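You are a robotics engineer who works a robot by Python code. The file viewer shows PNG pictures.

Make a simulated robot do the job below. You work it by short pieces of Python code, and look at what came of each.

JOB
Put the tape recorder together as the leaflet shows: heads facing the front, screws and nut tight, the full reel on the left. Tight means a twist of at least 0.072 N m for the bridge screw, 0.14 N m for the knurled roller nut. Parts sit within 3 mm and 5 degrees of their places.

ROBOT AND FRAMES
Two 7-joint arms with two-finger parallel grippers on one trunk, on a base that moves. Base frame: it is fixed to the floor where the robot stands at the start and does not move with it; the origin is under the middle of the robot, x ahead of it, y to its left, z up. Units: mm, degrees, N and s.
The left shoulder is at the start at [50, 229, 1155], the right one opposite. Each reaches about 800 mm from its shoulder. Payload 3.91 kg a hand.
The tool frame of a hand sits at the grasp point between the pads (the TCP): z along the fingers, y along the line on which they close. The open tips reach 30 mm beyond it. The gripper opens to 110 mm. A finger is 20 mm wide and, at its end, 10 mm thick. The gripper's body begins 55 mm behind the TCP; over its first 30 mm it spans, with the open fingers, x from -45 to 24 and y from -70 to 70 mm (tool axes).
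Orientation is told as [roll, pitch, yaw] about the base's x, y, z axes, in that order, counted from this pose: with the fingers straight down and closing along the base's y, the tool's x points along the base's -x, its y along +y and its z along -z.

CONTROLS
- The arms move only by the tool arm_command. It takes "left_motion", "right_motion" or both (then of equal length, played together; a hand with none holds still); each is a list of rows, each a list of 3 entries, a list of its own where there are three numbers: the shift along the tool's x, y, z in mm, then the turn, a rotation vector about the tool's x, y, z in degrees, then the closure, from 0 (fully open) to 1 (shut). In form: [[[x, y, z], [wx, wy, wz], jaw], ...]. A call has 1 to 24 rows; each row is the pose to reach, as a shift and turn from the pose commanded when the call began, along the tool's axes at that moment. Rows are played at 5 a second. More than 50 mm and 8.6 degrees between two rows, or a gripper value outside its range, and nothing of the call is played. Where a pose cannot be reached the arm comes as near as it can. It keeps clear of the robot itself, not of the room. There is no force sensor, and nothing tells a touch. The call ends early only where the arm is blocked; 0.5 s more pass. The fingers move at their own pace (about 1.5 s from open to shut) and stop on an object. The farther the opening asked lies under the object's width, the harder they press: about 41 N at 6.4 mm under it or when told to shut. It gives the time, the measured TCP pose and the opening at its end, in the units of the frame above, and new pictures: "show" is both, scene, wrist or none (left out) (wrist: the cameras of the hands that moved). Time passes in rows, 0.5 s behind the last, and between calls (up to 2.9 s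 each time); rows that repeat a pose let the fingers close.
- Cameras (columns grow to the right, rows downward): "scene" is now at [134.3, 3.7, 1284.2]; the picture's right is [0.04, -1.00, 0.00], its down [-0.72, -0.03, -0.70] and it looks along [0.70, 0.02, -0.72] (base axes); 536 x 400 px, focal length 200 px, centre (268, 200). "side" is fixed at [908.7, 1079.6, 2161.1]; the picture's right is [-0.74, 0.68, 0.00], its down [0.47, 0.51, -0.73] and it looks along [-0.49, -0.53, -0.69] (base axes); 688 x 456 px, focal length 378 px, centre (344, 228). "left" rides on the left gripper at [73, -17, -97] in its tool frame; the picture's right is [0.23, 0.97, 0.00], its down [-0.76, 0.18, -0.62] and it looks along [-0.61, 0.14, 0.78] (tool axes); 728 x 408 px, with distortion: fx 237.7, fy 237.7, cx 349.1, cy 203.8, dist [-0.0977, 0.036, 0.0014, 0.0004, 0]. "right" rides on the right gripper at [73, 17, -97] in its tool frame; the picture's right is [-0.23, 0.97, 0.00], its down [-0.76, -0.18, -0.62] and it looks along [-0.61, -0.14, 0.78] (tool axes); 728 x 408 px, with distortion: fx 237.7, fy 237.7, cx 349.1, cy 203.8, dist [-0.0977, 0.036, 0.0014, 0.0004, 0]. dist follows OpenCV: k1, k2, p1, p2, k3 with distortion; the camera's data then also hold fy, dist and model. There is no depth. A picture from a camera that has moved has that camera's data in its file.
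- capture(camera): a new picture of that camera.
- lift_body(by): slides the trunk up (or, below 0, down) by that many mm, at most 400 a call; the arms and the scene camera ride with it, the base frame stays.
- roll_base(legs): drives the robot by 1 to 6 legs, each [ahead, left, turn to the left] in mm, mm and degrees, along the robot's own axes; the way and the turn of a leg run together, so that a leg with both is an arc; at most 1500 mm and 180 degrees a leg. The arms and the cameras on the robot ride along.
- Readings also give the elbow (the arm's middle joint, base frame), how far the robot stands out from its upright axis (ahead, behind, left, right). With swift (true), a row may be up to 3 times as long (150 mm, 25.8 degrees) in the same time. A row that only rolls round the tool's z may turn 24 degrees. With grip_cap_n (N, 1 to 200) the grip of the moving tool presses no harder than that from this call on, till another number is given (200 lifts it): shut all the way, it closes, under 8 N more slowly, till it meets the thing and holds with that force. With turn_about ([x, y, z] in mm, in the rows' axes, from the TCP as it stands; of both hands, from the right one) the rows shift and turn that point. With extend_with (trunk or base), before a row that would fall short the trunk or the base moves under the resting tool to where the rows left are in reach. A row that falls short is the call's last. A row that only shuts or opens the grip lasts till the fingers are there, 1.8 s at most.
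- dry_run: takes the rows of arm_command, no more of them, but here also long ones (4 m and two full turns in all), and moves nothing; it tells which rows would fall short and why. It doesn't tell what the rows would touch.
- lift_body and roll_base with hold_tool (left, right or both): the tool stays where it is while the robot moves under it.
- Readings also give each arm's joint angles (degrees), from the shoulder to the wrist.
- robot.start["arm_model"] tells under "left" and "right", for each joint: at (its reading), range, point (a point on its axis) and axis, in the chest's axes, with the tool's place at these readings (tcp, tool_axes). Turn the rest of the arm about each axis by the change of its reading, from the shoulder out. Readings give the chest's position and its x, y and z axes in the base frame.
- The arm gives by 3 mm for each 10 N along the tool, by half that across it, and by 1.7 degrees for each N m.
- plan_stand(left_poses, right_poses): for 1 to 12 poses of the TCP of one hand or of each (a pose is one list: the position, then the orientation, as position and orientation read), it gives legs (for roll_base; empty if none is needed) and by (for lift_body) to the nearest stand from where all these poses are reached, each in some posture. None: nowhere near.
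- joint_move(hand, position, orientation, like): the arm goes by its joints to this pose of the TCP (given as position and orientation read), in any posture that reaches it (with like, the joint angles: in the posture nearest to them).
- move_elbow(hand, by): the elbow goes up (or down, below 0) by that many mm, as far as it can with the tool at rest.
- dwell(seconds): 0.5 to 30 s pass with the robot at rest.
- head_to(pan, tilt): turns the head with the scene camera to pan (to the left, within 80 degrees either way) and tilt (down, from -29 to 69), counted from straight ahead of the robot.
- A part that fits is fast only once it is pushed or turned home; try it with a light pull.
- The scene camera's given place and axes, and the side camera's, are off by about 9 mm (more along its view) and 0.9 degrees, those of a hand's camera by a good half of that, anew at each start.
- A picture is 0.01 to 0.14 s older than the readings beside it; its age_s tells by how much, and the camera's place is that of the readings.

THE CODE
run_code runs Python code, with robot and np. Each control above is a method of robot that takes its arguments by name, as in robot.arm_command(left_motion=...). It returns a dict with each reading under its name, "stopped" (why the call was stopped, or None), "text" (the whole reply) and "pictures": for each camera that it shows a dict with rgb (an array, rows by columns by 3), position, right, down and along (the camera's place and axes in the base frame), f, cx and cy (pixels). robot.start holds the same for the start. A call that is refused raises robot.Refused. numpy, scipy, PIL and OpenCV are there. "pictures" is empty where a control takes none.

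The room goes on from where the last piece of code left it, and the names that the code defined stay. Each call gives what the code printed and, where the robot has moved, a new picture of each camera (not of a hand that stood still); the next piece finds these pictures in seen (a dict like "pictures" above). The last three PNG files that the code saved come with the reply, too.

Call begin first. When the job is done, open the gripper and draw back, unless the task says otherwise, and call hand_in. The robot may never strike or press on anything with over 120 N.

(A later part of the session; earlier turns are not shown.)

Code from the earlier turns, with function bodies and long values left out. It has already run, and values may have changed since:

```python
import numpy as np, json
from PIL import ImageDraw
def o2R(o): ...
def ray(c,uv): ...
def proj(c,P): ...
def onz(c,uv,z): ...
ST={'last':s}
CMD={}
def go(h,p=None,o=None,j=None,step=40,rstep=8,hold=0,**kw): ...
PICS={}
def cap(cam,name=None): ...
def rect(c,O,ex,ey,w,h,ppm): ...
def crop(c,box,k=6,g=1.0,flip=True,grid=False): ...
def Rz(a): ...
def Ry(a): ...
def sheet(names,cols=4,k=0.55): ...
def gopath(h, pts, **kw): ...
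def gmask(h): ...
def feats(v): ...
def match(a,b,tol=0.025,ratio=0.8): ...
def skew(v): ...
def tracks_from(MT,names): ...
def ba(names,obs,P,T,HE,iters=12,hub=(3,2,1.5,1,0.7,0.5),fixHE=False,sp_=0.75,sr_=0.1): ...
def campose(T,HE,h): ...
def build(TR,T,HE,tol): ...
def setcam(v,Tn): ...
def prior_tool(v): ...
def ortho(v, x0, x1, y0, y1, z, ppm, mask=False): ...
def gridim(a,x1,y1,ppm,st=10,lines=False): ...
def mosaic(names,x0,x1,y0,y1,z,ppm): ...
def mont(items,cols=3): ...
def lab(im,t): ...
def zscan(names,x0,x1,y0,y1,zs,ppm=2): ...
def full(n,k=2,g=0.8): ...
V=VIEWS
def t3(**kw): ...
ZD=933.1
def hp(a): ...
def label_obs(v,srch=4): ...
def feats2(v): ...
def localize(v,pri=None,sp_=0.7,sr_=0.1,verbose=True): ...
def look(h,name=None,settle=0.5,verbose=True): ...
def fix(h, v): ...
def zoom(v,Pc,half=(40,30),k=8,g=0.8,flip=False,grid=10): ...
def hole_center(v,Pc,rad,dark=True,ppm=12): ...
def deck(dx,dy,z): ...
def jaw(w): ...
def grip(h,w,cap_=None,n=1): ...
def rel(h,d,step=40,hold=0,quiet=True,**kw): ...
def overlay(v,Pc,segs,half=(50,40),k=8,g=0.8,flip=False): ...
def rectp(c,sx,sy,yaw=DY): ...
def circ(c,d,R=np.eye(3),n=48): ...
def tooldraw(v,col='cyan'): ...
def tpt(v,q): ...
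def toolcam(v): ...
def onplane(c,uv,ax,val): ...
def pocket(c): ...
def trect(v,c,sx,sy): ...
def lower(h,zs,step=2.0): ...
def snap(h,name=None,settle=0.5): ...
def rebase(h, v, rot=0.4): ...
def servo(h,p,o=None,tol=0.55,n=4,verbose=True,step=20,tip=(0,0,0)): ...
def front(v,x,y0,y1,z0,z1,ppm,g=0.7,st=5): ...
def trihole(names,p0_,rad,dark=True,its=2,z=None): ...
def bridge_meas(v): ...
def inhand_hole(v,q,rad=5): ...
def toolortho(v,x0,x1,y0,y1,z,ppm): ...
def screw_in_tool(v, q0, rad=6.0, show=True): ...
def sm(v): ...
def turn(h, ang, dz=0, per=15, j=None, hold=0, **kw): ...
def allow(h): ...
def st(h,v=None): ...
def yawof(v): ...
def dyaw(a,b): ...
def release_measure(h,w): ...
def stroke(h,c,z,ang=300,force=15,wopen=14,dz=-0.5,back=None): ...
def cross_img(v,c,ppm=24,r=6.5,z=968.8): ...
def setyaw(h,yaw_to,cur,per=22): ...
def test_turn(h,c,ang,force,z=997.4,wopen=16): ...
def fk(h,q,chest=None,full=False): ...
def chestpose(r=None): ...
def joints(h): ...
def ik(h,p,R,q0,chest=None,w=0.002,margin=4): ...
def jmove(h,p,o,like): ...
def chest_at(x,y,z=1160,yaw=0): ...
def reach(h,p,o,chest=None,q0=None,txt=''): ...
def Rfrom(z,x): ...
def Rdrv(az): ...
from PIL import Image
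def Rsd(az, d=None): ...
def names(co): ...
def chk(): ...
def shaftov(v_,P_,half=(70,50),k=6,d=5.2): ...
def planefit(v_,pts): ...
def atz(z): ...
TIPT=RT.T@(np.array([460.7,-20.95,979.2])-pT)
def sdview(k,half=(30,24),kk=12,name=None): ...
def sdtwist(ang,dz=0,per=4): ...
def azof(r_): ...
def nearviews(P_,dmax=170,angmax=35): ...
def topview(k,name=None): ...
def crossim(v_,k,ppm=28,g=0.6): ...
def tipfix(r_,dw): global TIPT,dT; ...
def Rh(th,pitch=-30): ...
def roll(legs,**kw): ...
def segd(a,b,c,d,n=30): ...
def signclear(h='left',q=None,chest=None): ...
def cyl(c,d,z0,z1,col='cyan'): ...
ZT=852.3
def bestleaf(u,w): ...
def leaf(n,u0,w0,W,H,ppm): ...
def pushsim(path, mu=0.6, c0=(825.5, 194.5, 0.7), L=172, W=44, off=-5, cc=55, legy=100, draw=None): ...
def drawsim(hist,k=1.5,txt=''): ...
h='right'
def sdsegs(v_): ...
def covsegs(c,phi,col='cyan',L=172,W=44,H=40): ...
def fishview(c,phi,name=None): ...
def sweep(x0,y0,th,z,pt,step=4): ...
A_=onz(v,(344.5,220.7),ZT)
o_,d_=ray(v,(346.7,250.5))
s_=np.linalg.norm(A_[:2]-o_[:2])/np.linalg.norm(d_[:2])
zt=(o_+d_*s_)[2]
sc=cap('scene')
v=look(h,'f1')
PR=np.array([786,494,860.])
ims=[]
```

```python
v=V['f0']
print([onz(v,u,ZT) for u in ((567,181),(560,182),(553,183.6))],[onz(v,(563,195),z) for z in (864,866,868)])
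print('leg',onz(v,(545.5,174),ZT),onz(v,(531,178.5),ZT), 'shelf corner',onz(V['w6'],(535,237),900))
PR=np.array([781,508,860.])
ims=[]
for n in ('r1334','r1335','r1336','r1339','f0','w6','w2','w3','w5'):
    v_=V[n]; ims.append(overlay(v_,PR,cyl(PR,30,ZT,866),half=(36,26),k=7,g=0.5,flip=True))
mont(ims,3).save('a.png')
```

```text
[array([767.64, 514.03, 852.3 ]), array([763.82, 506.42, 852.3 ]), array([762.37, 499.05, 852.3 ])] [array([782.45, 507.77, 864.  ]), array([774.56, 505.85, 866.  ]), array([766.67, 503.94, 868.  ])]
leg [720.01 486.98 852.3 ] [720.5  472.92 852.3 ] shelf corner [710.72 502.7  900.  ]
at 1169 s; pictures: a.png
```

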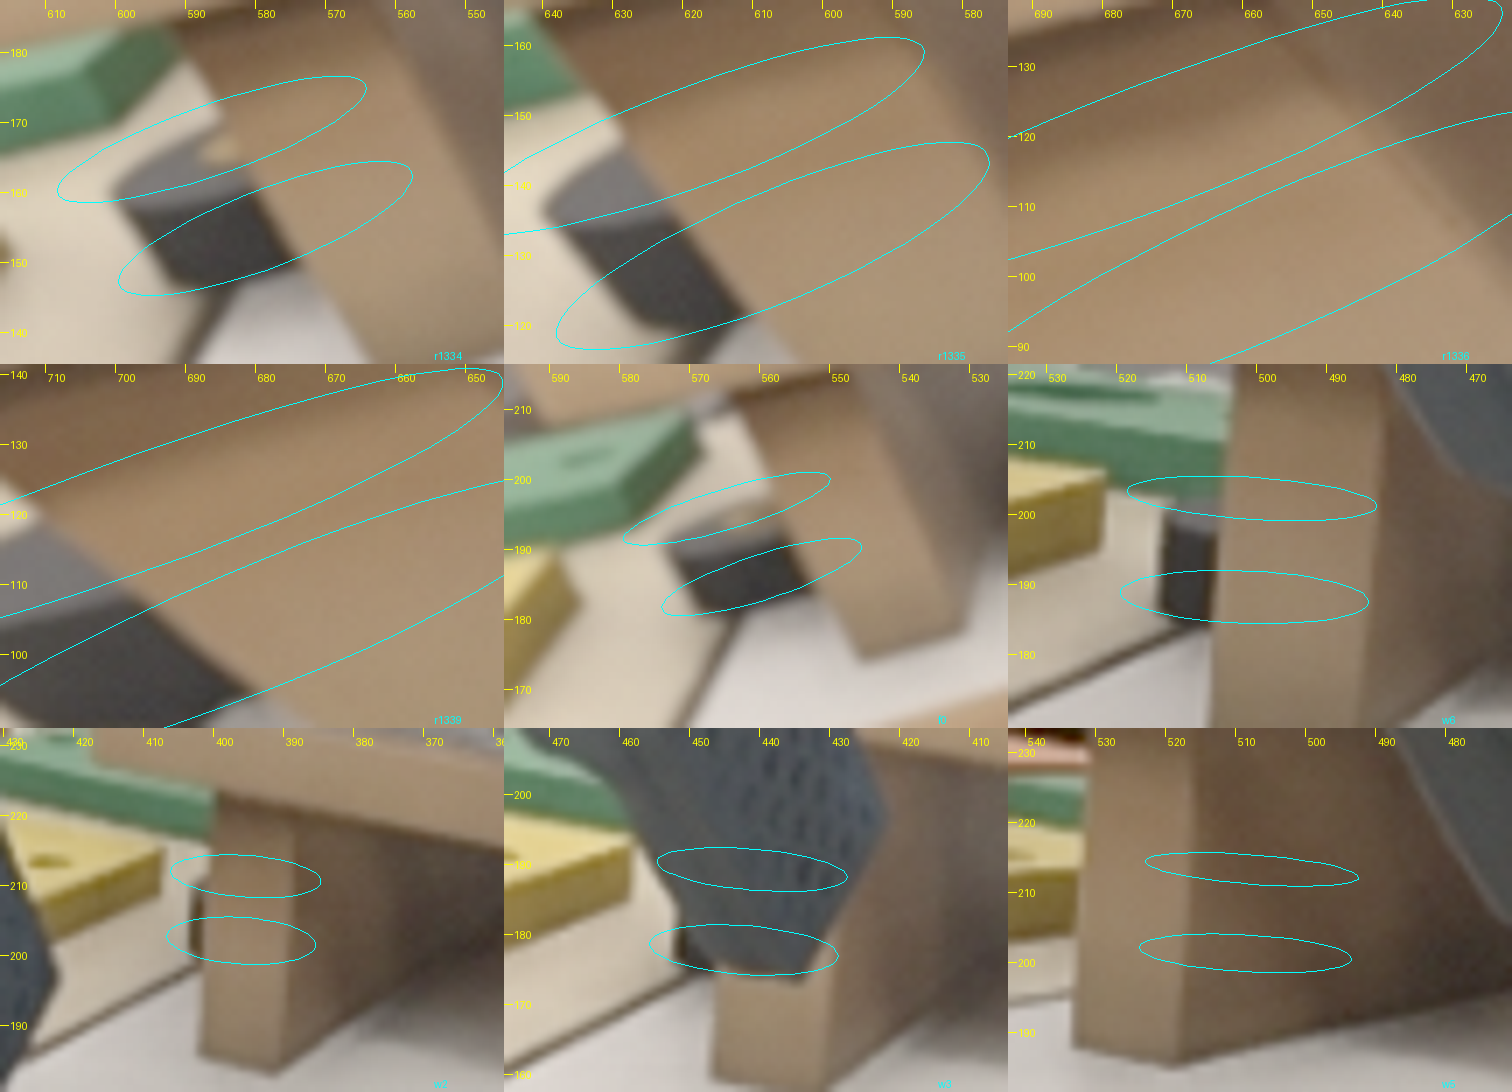

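```python
roll([[-10,0,-35.3],[0,-102,0]])
h='right'
go(h,[550,-300,1080],Rh(15,-31.5),quiet=True); go(h,[550.3,-372.3,960],Rh(1,-31.5),quiet=True); print(joints(h),ST['last']['right_elbow'])
v=servo(h,[550.3,-372.3,910],Rh(1,-31.5),n=2)
print(tpt(v,TIPT))
```

```text
None ['robot x, y, heading: [120.5, -0.9, 0.3]', 'stands out: [462.0, 295.0, 596.0, 403.0]', 'chest position: [117.7, 0.0, 1183.4]'] []
left t=1172.6 p=[ 404.4  300.9 1099.6] o=[ 0.2  0.2 70.4] open=29.4 err=[0. 0. 0.] rerr=[0. 0. 0.] stop=None
   [ 93.1  80.1 -67.5 135.2 -70.7 107.3 -51.9] [237.7, 532.4, 1198.1]
right t=1172.6 p=[ 537.5 -131.1 1101.1] o=[  0.  -28.5 -57.2] open=31.5 err=[0. 0. 0.] rerr=[0. 0. 0.] stop=None
   [ 123.    24.5 -109.8  112.5  -82.8   96.4  -41.8] [416.8, -341.6, 1336.9]
[ 111.9   86.1 -126.3  124.6 -121.6   54.7 -129.6] [209.3, -536.6, 1185.2]
 r1345 err [ 0.98  0.25 -0.82] rerr [ 0.   -0.13 -0.09] sd [0.4  0.51 0.4 ] open 31.3
 r1346 err [0.57 0.17 0.59] rerr [-0.04 -0.11 -0.17] sd [0.4  0.51 0.4 ] open 31.3
[ 740.89 -376.21  892.23]
at 1179 s; pictures: scene, right, left, side
```

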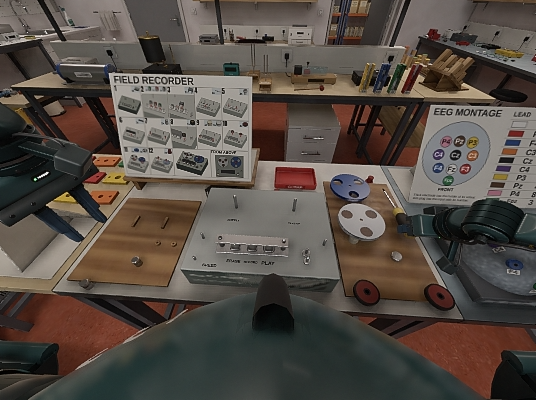

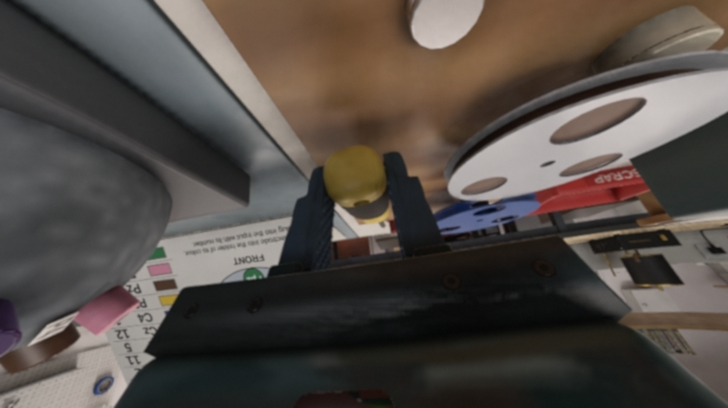

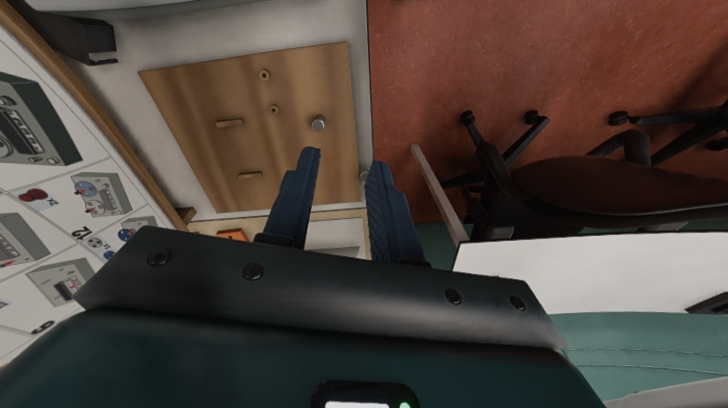

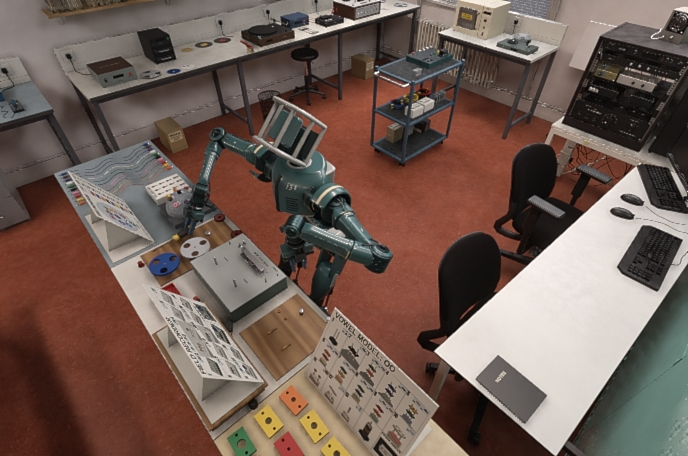

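```python
v=lower(h,[896,892,890],step=4)
grip(h,36,n=2); grip(h,52,n=2); a=look(h,verbose=False)
rel(h,[-10,0,25],step=10); rel(h,[-10,0,60],step=25); b=look(h,'sd_back')
mont([gridim(ortho(v_,520,760,-410,-330,872,4),760,-330,4,20) for v_ in (b,V['sd0'],V['sd1'])],3).save('a.png')
```

```text
r1347 cmd z 896: tcp [ 549.62 -372.28  896.92] d [-1.25 -0.15  0.92] rerr [ 0.03 -0.09 -0.11] open 31.3
 r1348 cmd z 892: tcp [ 549.48 -371.71  892.67] d [-1.39  0.43  0.67] rerr [-0.   -0.07 -0.11] open 31.3
 r1349 cmd z 890: tcp [ 549.72 -371.34  890.89] d [-1.15  0.79  0.89] rerr [-0.05 -0.58 -0.16] open 31.3
sd_back: 13 feats (9 ok), 0 labels []; tcp [ 529.78 -373.32  974.41] o [ -0.1  -31.52  -1.02] d=[ 0.66 -0.53 -0.59  0.01  0.01 -0.02] sd=[0.4  0.4  0.37] vs cmd [-1.09 -1.18 -0.59]
at 1188 s; pictures: scene, right, side, a.png
```

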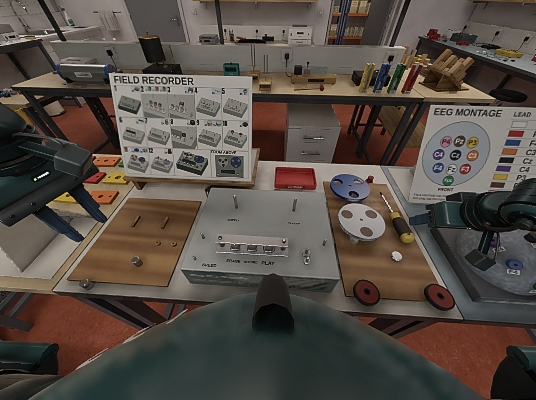

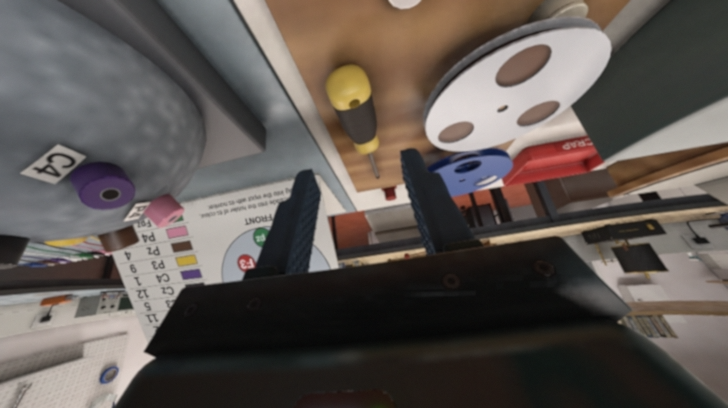

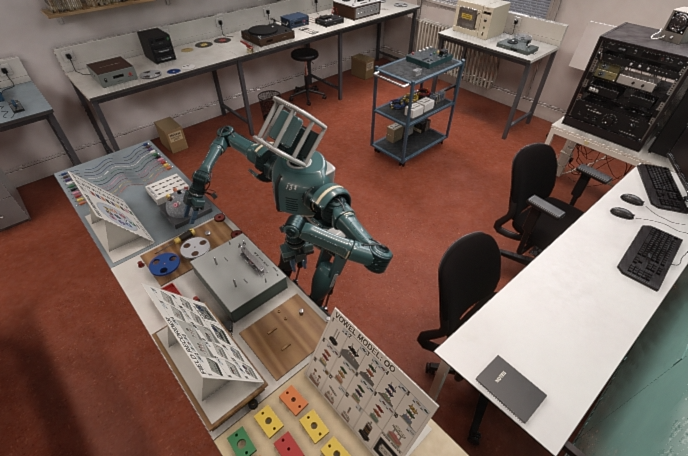

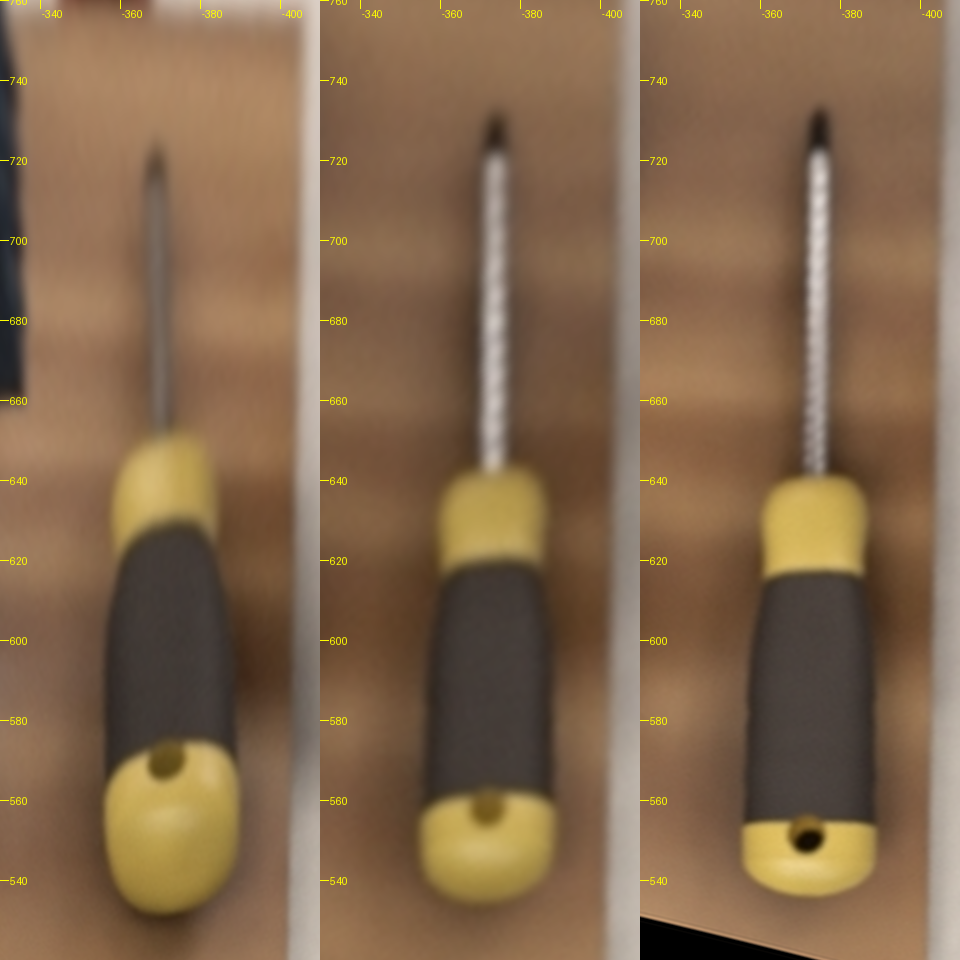

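```python
go('right',[490,-300,1080],[0,0,-60],j=0,quiet=True); print(joints('right'))
h='left'
go(h,[560,280,1040],[0,0,30],j=0,quiet=True)
go(h,[660,250,990],[0,-10,0],quiet=True); a=look(h,'v1'); print(joints(h))
go(h,[640,270,960],[0,-25,-25],quiet=True); b=look(h,'v2'); print(joints(h))
go(h,[670,290,990],[0,0,0],quiet=True); c_v=look(h,'v3'); print(joints(h))
mont([lab(gridim(ortho(v_,650,740,170,260,889.5,7),740,260,7,10),v_['name']) for v_ in (a,b,c_v)]+[zoom(v_,[690,215,875],half=(52,52),k=6,g=0.45,flip=True) for v_ in (a,b,c_v)],3).save('a.png')
```

```text
[ 118.6   70.4 -104.7  120.3  -75.6   96.1  -70.2]
v1: 124 feats (77 ok), 0 labels []; tcp [658.47 248.36 990.9 ] o [ 0.04 -9.93 -0.18] d=[ 0.06 -0.16 -0.26 -0.05 -0.03 -0.02] sd=[0.21 0.1  0.14] vs cmd [-1.53 -1.64  0.9 ]
[  80.5   46.   -77.8   90.6 -103.4   88.2 -136.9]
v2: 74 feats (41 ok), 0 labels []; tcp [640.39 267.82 961.62] o [ -0.08 -25.12 -25.29] d=[ 0.16 -0.11  0.07  0.08  0.   -0.  ] sd=[0.2  0.22 0.19] vs cmd [ 0.39 -2.18  1.62]
[  72.    60.2  -76.6  103.6 -106.8   65.8 -161.5]
v3: 105 feats (53 ok), 0 labels []; tcp [670.69 288.79 992.01] o [-0.18  0.14 -0.11] d=[ 0.78 -0.21 -0.19  0.    0.03 -0.01] sd=[0.14 0.12 0.12] vs cmd [ 0.69 -1.21  2.01]
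[  82.8   43.4  -79.2   75.8  -96.3   94.4 -148.6]
at 1198 s; pictures: scene, right, left, side, a.png
```

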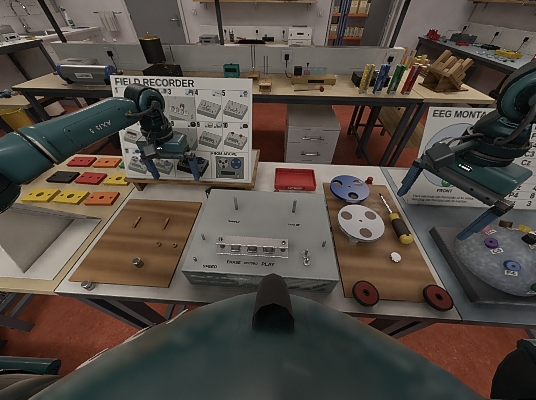

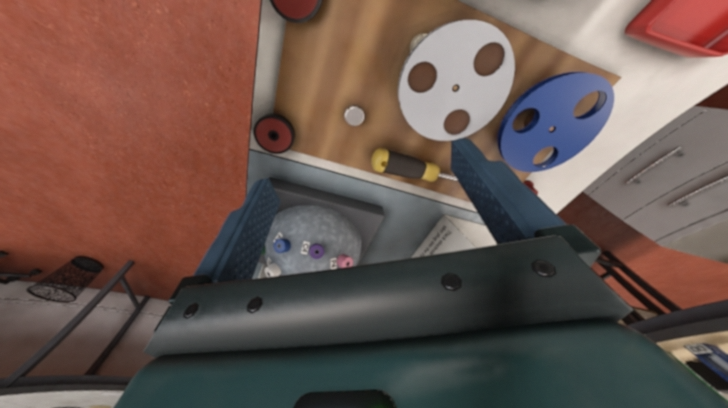

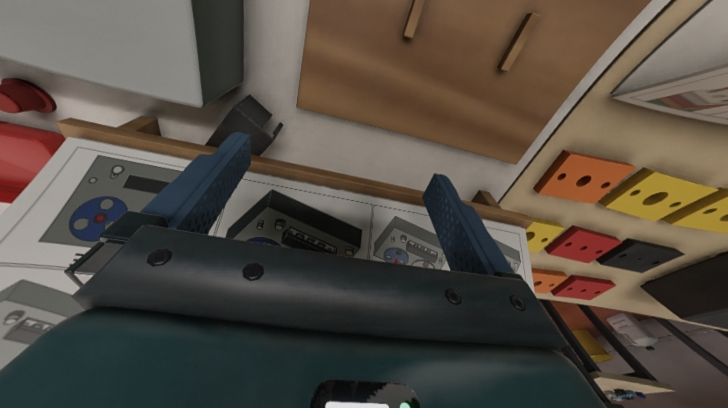

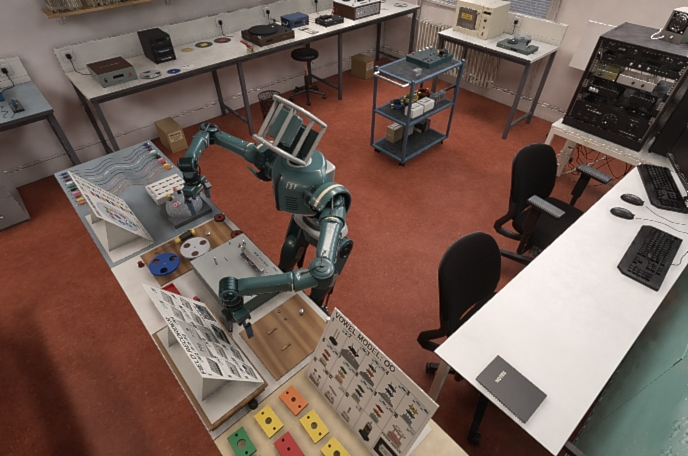

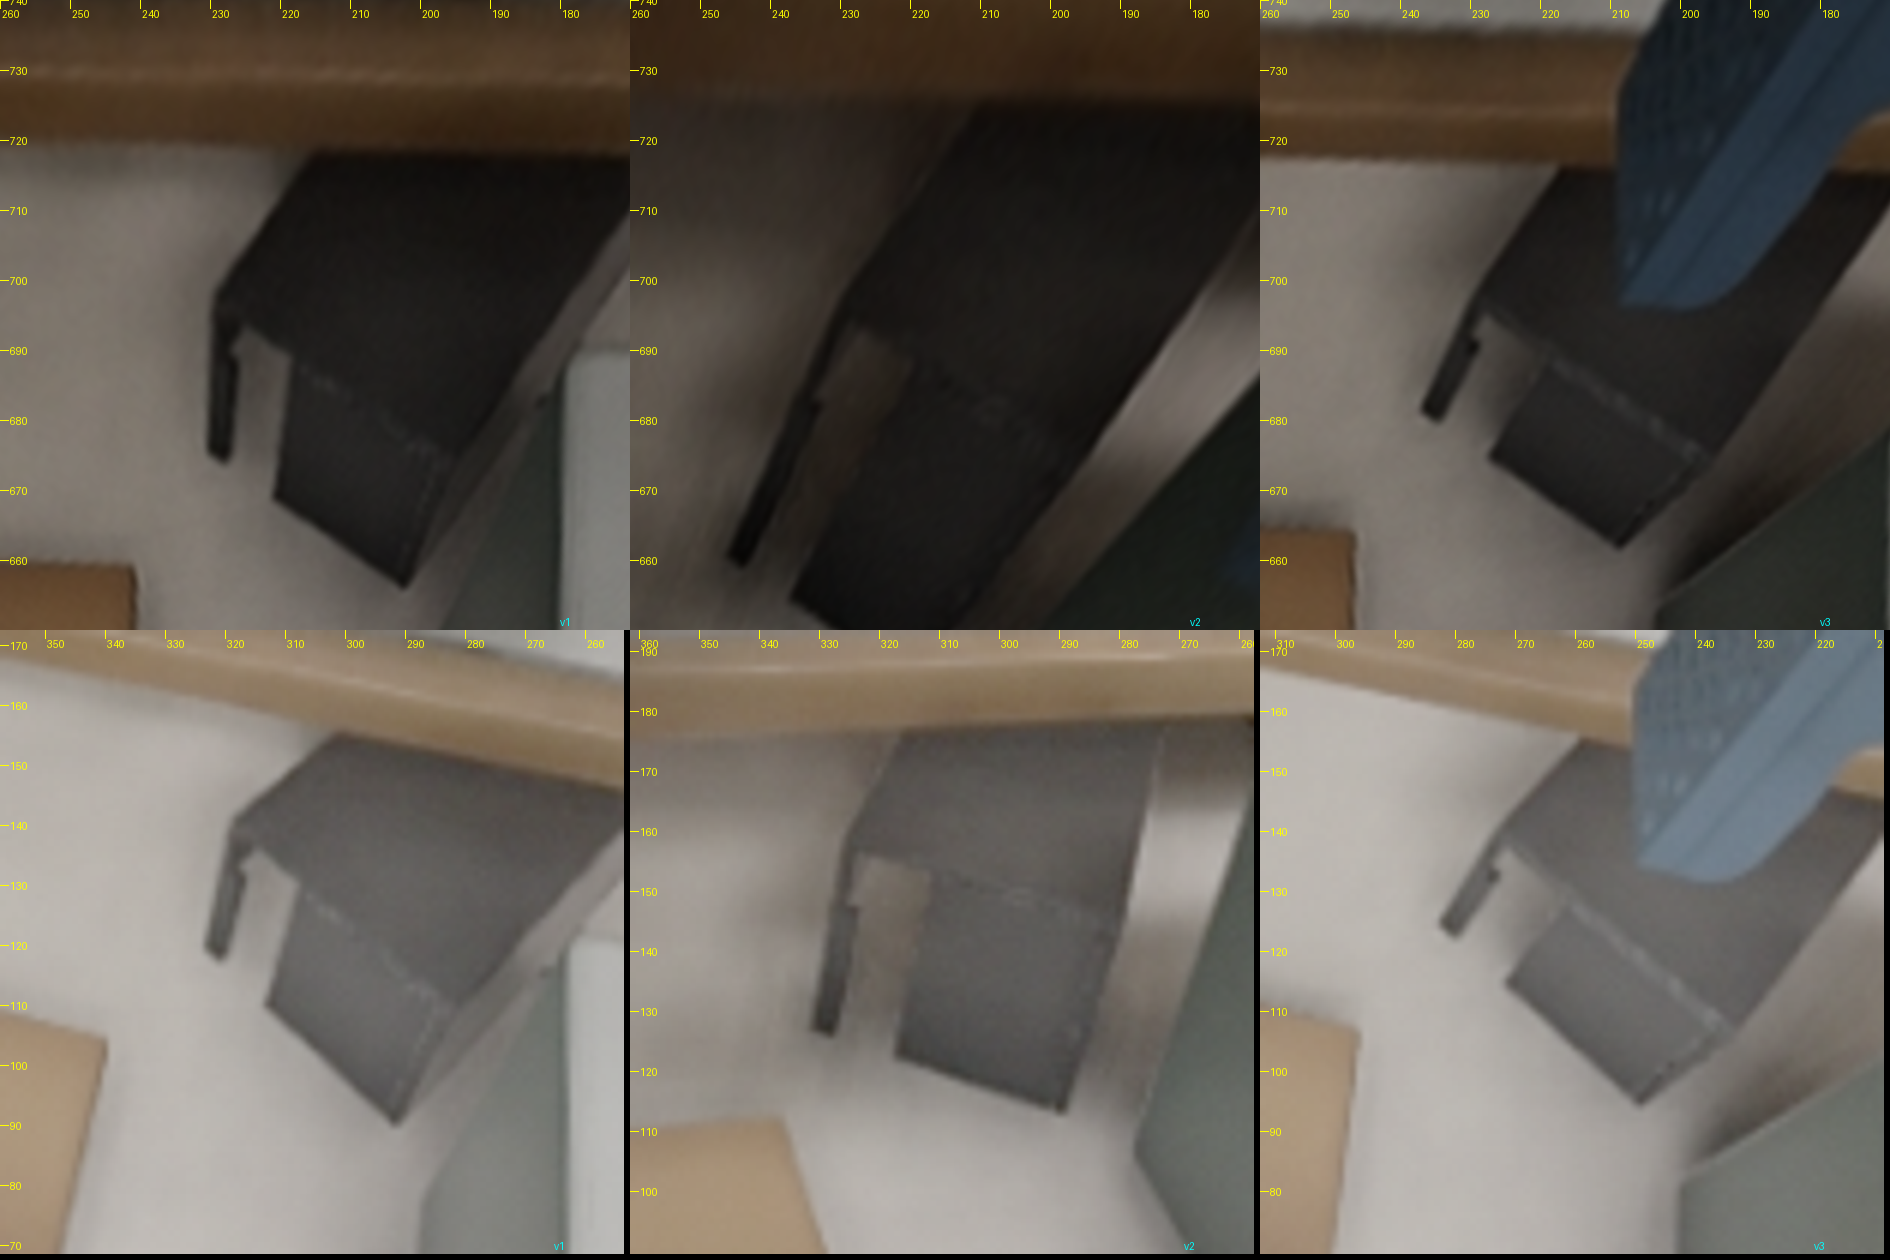

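```python
tc=toolcam(V['l1328']); a=rect(tc,[10,-45,-60],[0,1,0],[0,0,1],90,100,8); im=Image.fromarray(((a/255.)**0.6*255).astype(np.uint8)); d=ImageDraw.Draw(im)
for y in range(-40,41,10): d.line([((y+45)*8,0),((y+45)*8,800)],fill=(255,255,0)); d.text(((y+45)*8+2,4),str(y),fill=(255,255,0))
for z in range(-50,41,10): d.line([(0,(z+60)*8),(720,(z+60)*8)],fill=(255,255,0)); d.text((2,(z+60)*8+2),str(z),fill=(255,255,0))
im.save('a.png')
print('deck corner top',onz(V['v1'],(263,121),ZD),onz(V['v3'],(201,107),ZD),onz(V['f1'],(360,118),ZD),'bottom',onz(V['v2'],(278,106.5),ZT),onz(V['v3'],(244,83),ZT))
print('shelf lower edge',[onz(V['v2'],u,900) for u in ((360,175.5),(272,180))],[onz(V['v1'],u,900) for u in ((350,166),(260,146.5))])
print('cover',t3(v1=(283,110),v2=(279.5,146),v3=(234,106.5)),t3(v1=(319,140.5),v2=(325.5,159),v3=(272.5,140)),t3(v1=(291.5,90),v2=(289,113),v3=(249.5,93.5)))
```

```text
deck corner top [660.68 192.54 933.1 ] [662.29 191.71 933.1 ] [659.56 191.88 933.1 ] bottom [664.26 189.37 852.3 ] [664.36 191.38 852.3 ]
shelf lower edge [array([711.61, 259.06, 900.  ]), array([711.21, 170.36, 900.  ])] [array([710.83, 261.94, 900.  ]), array([708.51, 179.15, 900.  ])]
cover (array([673.45, 196.72, 891.62]), array([0.02, 0.15, 0.13])) (array([697.32, 229.48, 889.98]), array([0.32, 0.22, 0.36])) (array([673.39, 195.98, 851.98]), array([0.45, 0.01, 0.46]))
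at 1198 s; pictures: a.png
```

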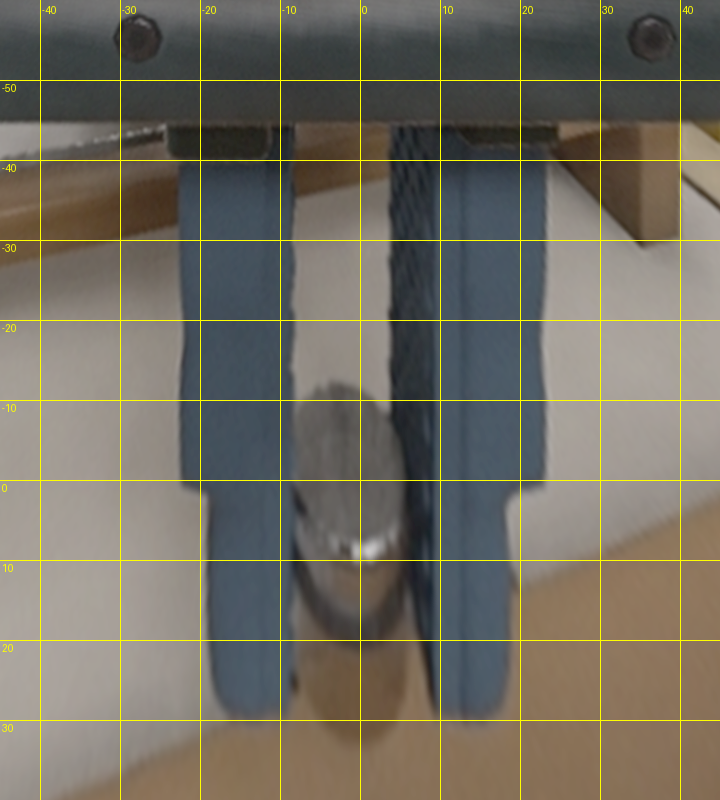

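```python
Rg=o2R([0,-4,-10])
go(h,[680,207,975],Rg,j=jaw(55),quiet=True); print(joints(h))
v=servo(h,[686.5,207,950],Rg,n=3)
go(h,CMD[h][0]+[0,0,-24],quiet=True,step=8); v=st(h)
Kc=np.array([673.4,196.2]); Pc_=np.array([697.3,229.5]); ax=np.array([0.82,-0.574])
segs=[([np.r_[Kc+40*ax,890],np.r_[Kc,890],np.r_[Pc_,890],np.r_[Pc_+20*ax,890]],'lime')]+tooldraw(v,'yellow')
overlay(v,[688,207,890],segs,half=(90,60),k=6,g=0.5,flip=True).save('a.png')
```

```text
[  81.6   35.3  -80.3   78.4  -99.9   89.9 -148.5]
 l1351 err [-0.29 -2.07  1.64] rerr [ 0.2   0.19 -0.35] sd [0.2  0.19 0.18] open 65.1
 l1352 err [ 0.4   0.34 -0.43] rerr [ 0.22  0.19 -0.39] sd [0.16 0.18 0.15] open 54.6
 l1353 yaw -10.0 cmdz 925.6 tcp [687.   206.87 925.87] d [ 0.1  -0.47  0.3 ] rerr [ 0.2   0.11 -0.33] open 54.6 sd [0.26 0.07]
at 1204 s; pictures: scene, left, side, a.png
```

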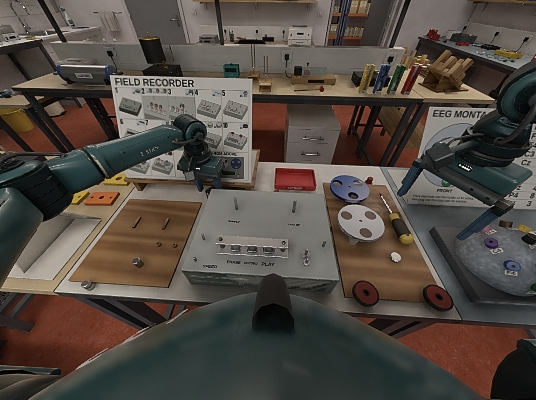

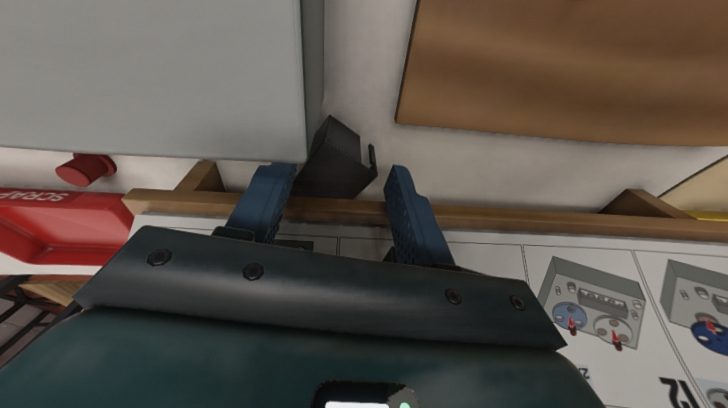

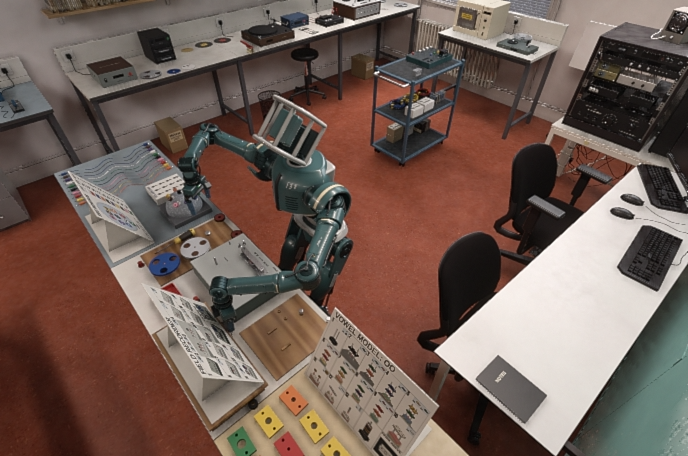

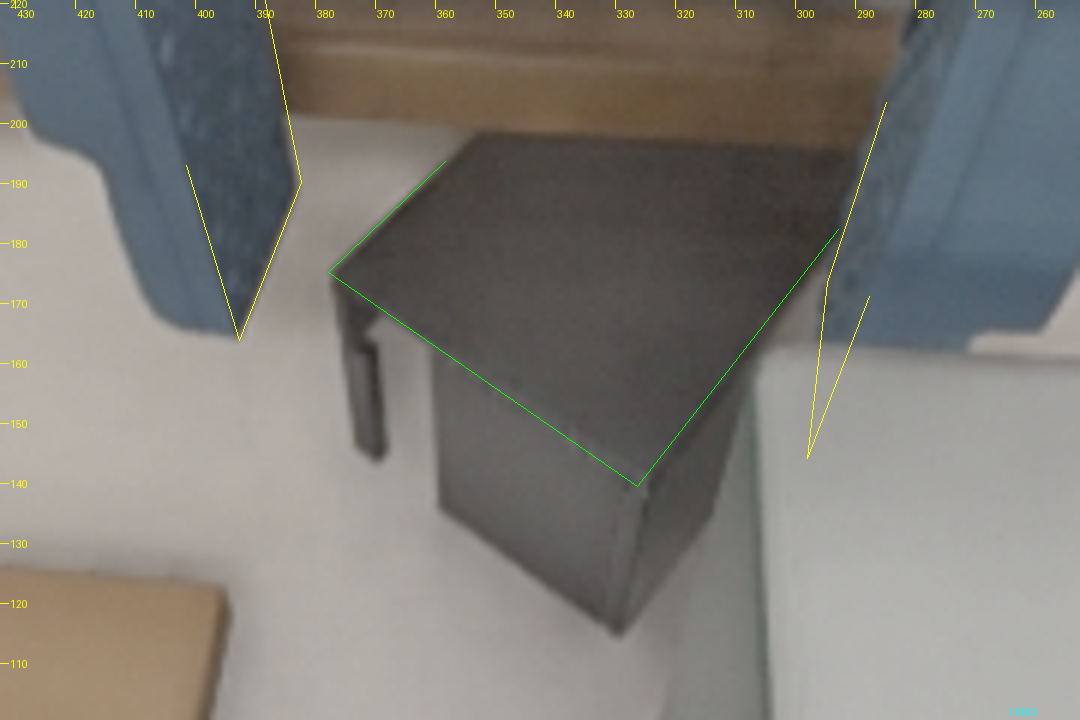

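```python
v=lower(h,[916,906],step=5)
grip(h,0,14,n=3); a=st(h)
rel(h,[0,0,6.5],step=3); b=st(h)
mont([lab(crop(v_,(260,100,440,230),5,0.5,True,10),v_['name']) for v_ in (a,b)],2).save('a.png')
```

```text
l1354 cmd z 916: tcp [687.38 206.75 916.43] d [ 0.48 -0.59  0.43] rerr [ 0.01  0.12 -0.4 ] open 54.6
 l1355 cmd z 906: tcp [688.07 208.46 905.2 ] d [ 1.17  1.12 -0.8 ] rerr [ 0.16  0.14 -0.39] open 54.6
 l1356 yaw -10.0 cmdz 906.0 tcp [687.97 208.61 905.29] d [ 1.08  1.27 -0.71] rerr [ 0.11  0.12 -0.47] open 48.6 sd [0.27 0.09]
 l1357 yaw -10.0 cmdz 912.5 tcp [686.21 207.35 913.3 ] d [-0.69  0.01  0.8 ] rerr [ 0.13  0.26 -0.41] open 48.4 sd [0.19 0.07]
at 1210 s; pictures: scene, left, side, a.png
```

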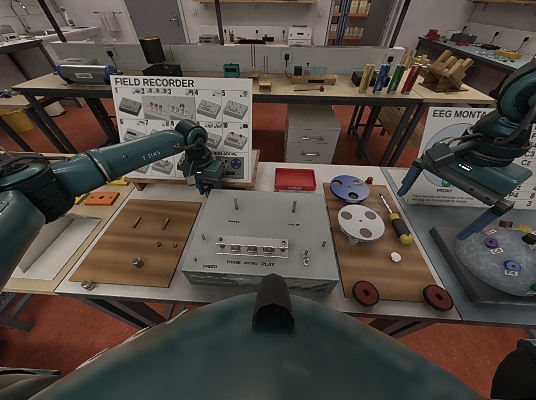

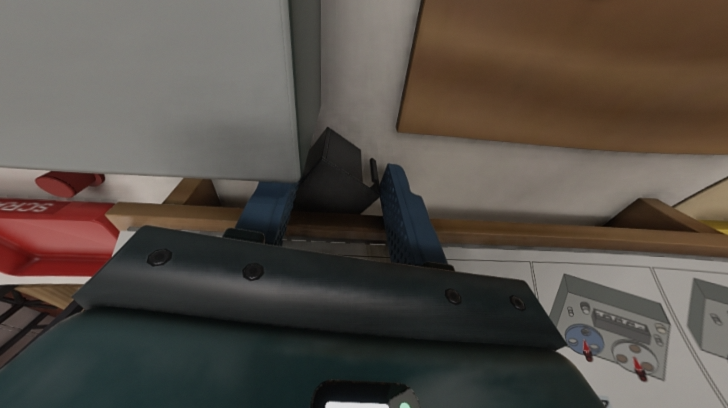

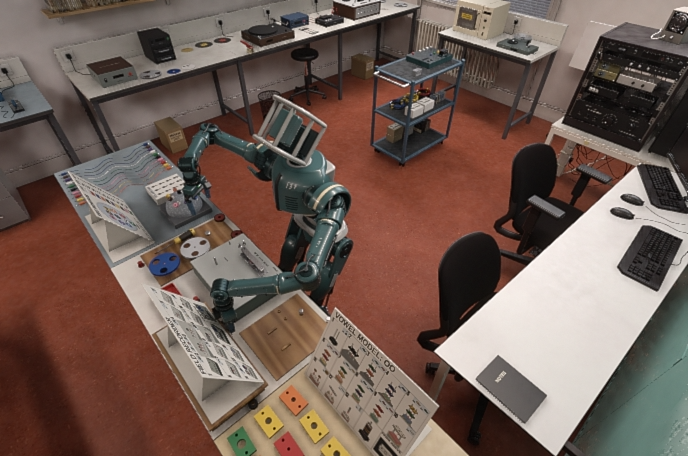

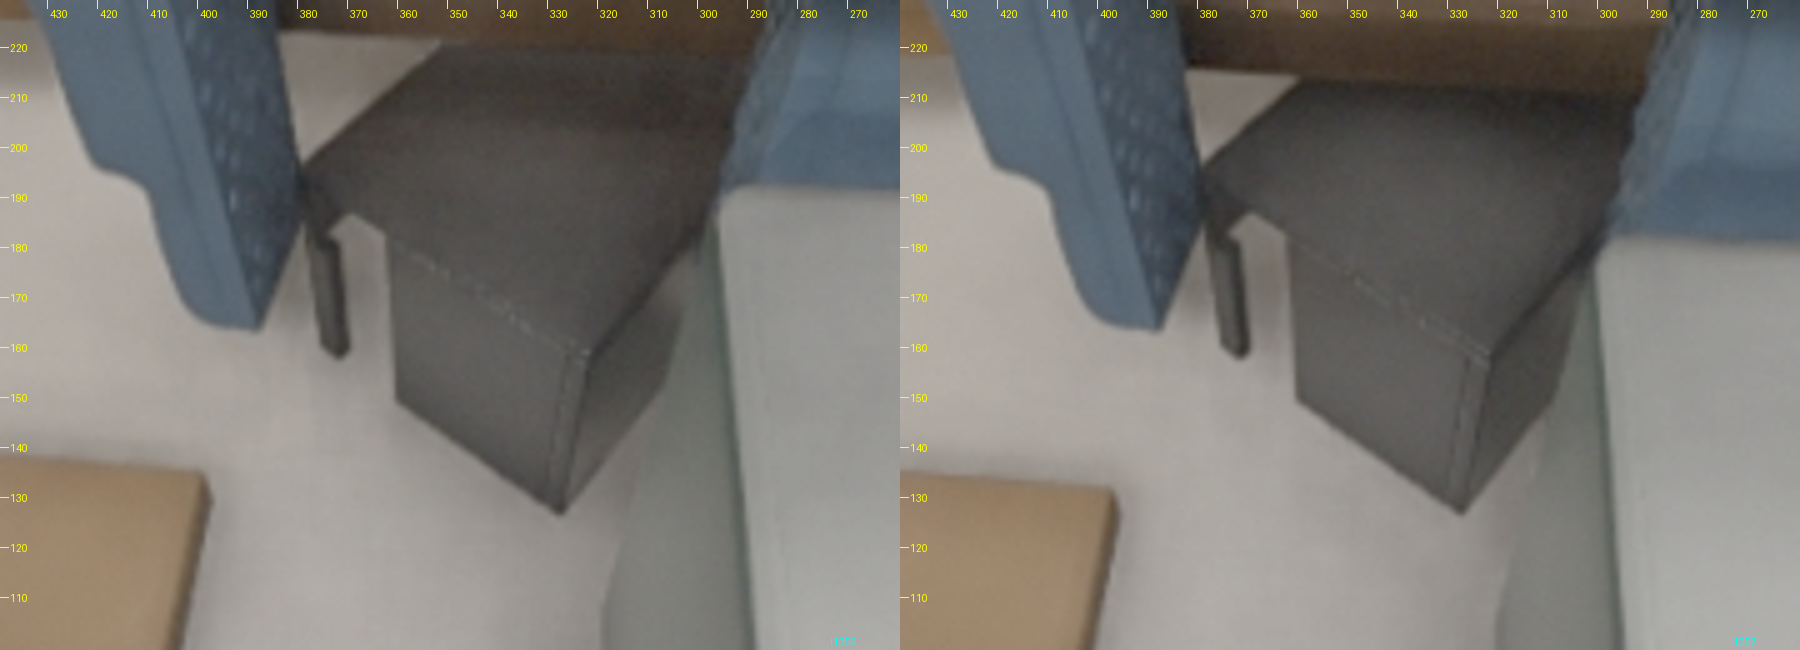

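```python
rel(h,[0,0,-1]); rel(h,[-3,60,0],step=8); a=st(h)
go(h,CMD[h][0]+[-8,10,0],Rz(32)@CMD[h][1],step=5,rstep=2.5,quiet=True); b=st(h)
rel(h,[-70,0,0],step=8); c_v=st(h)
mont([lab(crop(v_,(230,80,470,260),3,0.5,True,20),v_['name']) for v_ in (a,b,c_v)],3).save('a.png')
```

```text
l1358 yaw -10.0 cmdz 911.5 tcp [684.7  268.16 912.27] d [0.8  0.82 0.77] rerr [-0.11  0.05 -0.42] open 45.7 sd [0.15 0.07]
 l1359 yaw 22.0 cmdz 911.5 tcp [677.13 277.72 911.65] d [1.23 0.38 0.15] rerr [ 0.17 -0.12 -0.48] open 45.7 sd [0.22 0.06]
 l1360 yaw 22.0 cmdz 911.5 tcp [606.31 277.21 911.14] d [ 0.41 -0.13 -0.36] rerr [ 0.21 -0.06 -0.5 ] open 45.7 sd [0.57 0.09]
at 1219 s; pictures: scene, left, side
```

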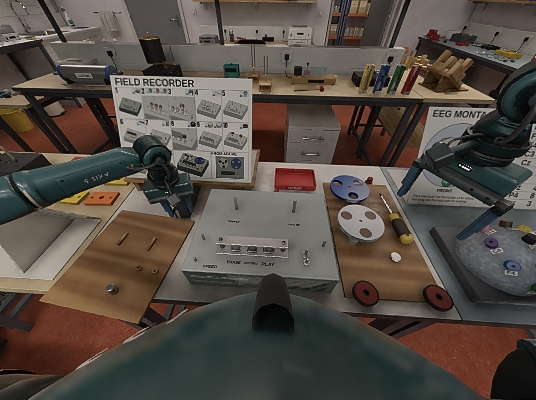

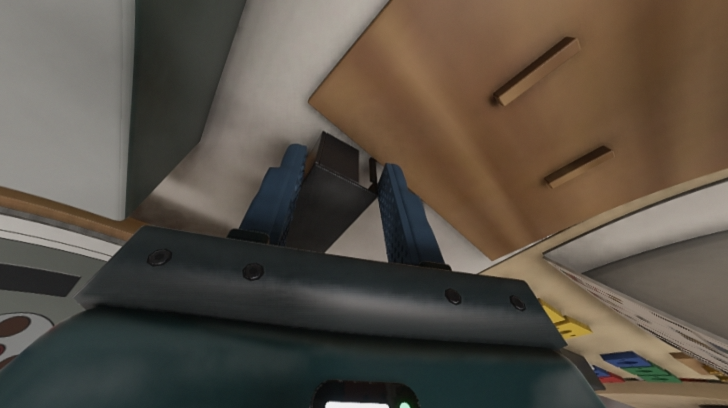

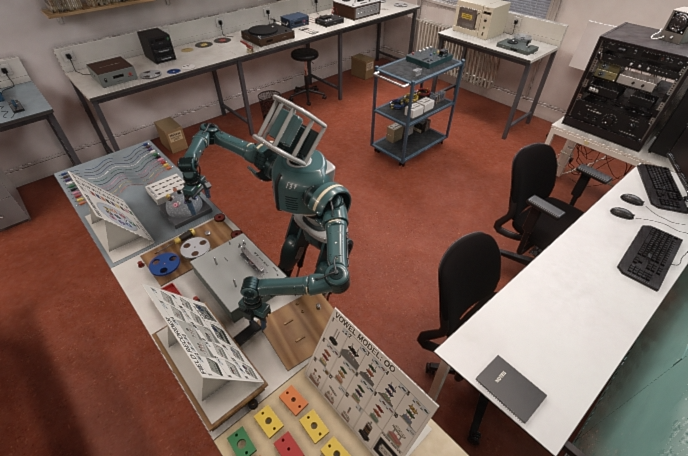

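```python
mont([lab(crop(V[n],(230,60,470,260),3,0.5,True,20),n) for n in ('l1357','l1358','l1359','l1360')],2).save('a.png')
sc=cap('scene'); crop(sc,(0,190,230,400),5,0.6,False,20).save('b.png')
sd=cap('side'); crop(sd,(220,240,420,400),6,0.6,False,20).save('c.png')
```

```text
at 1219 s; pictures: a.png, b.png, c.png
```

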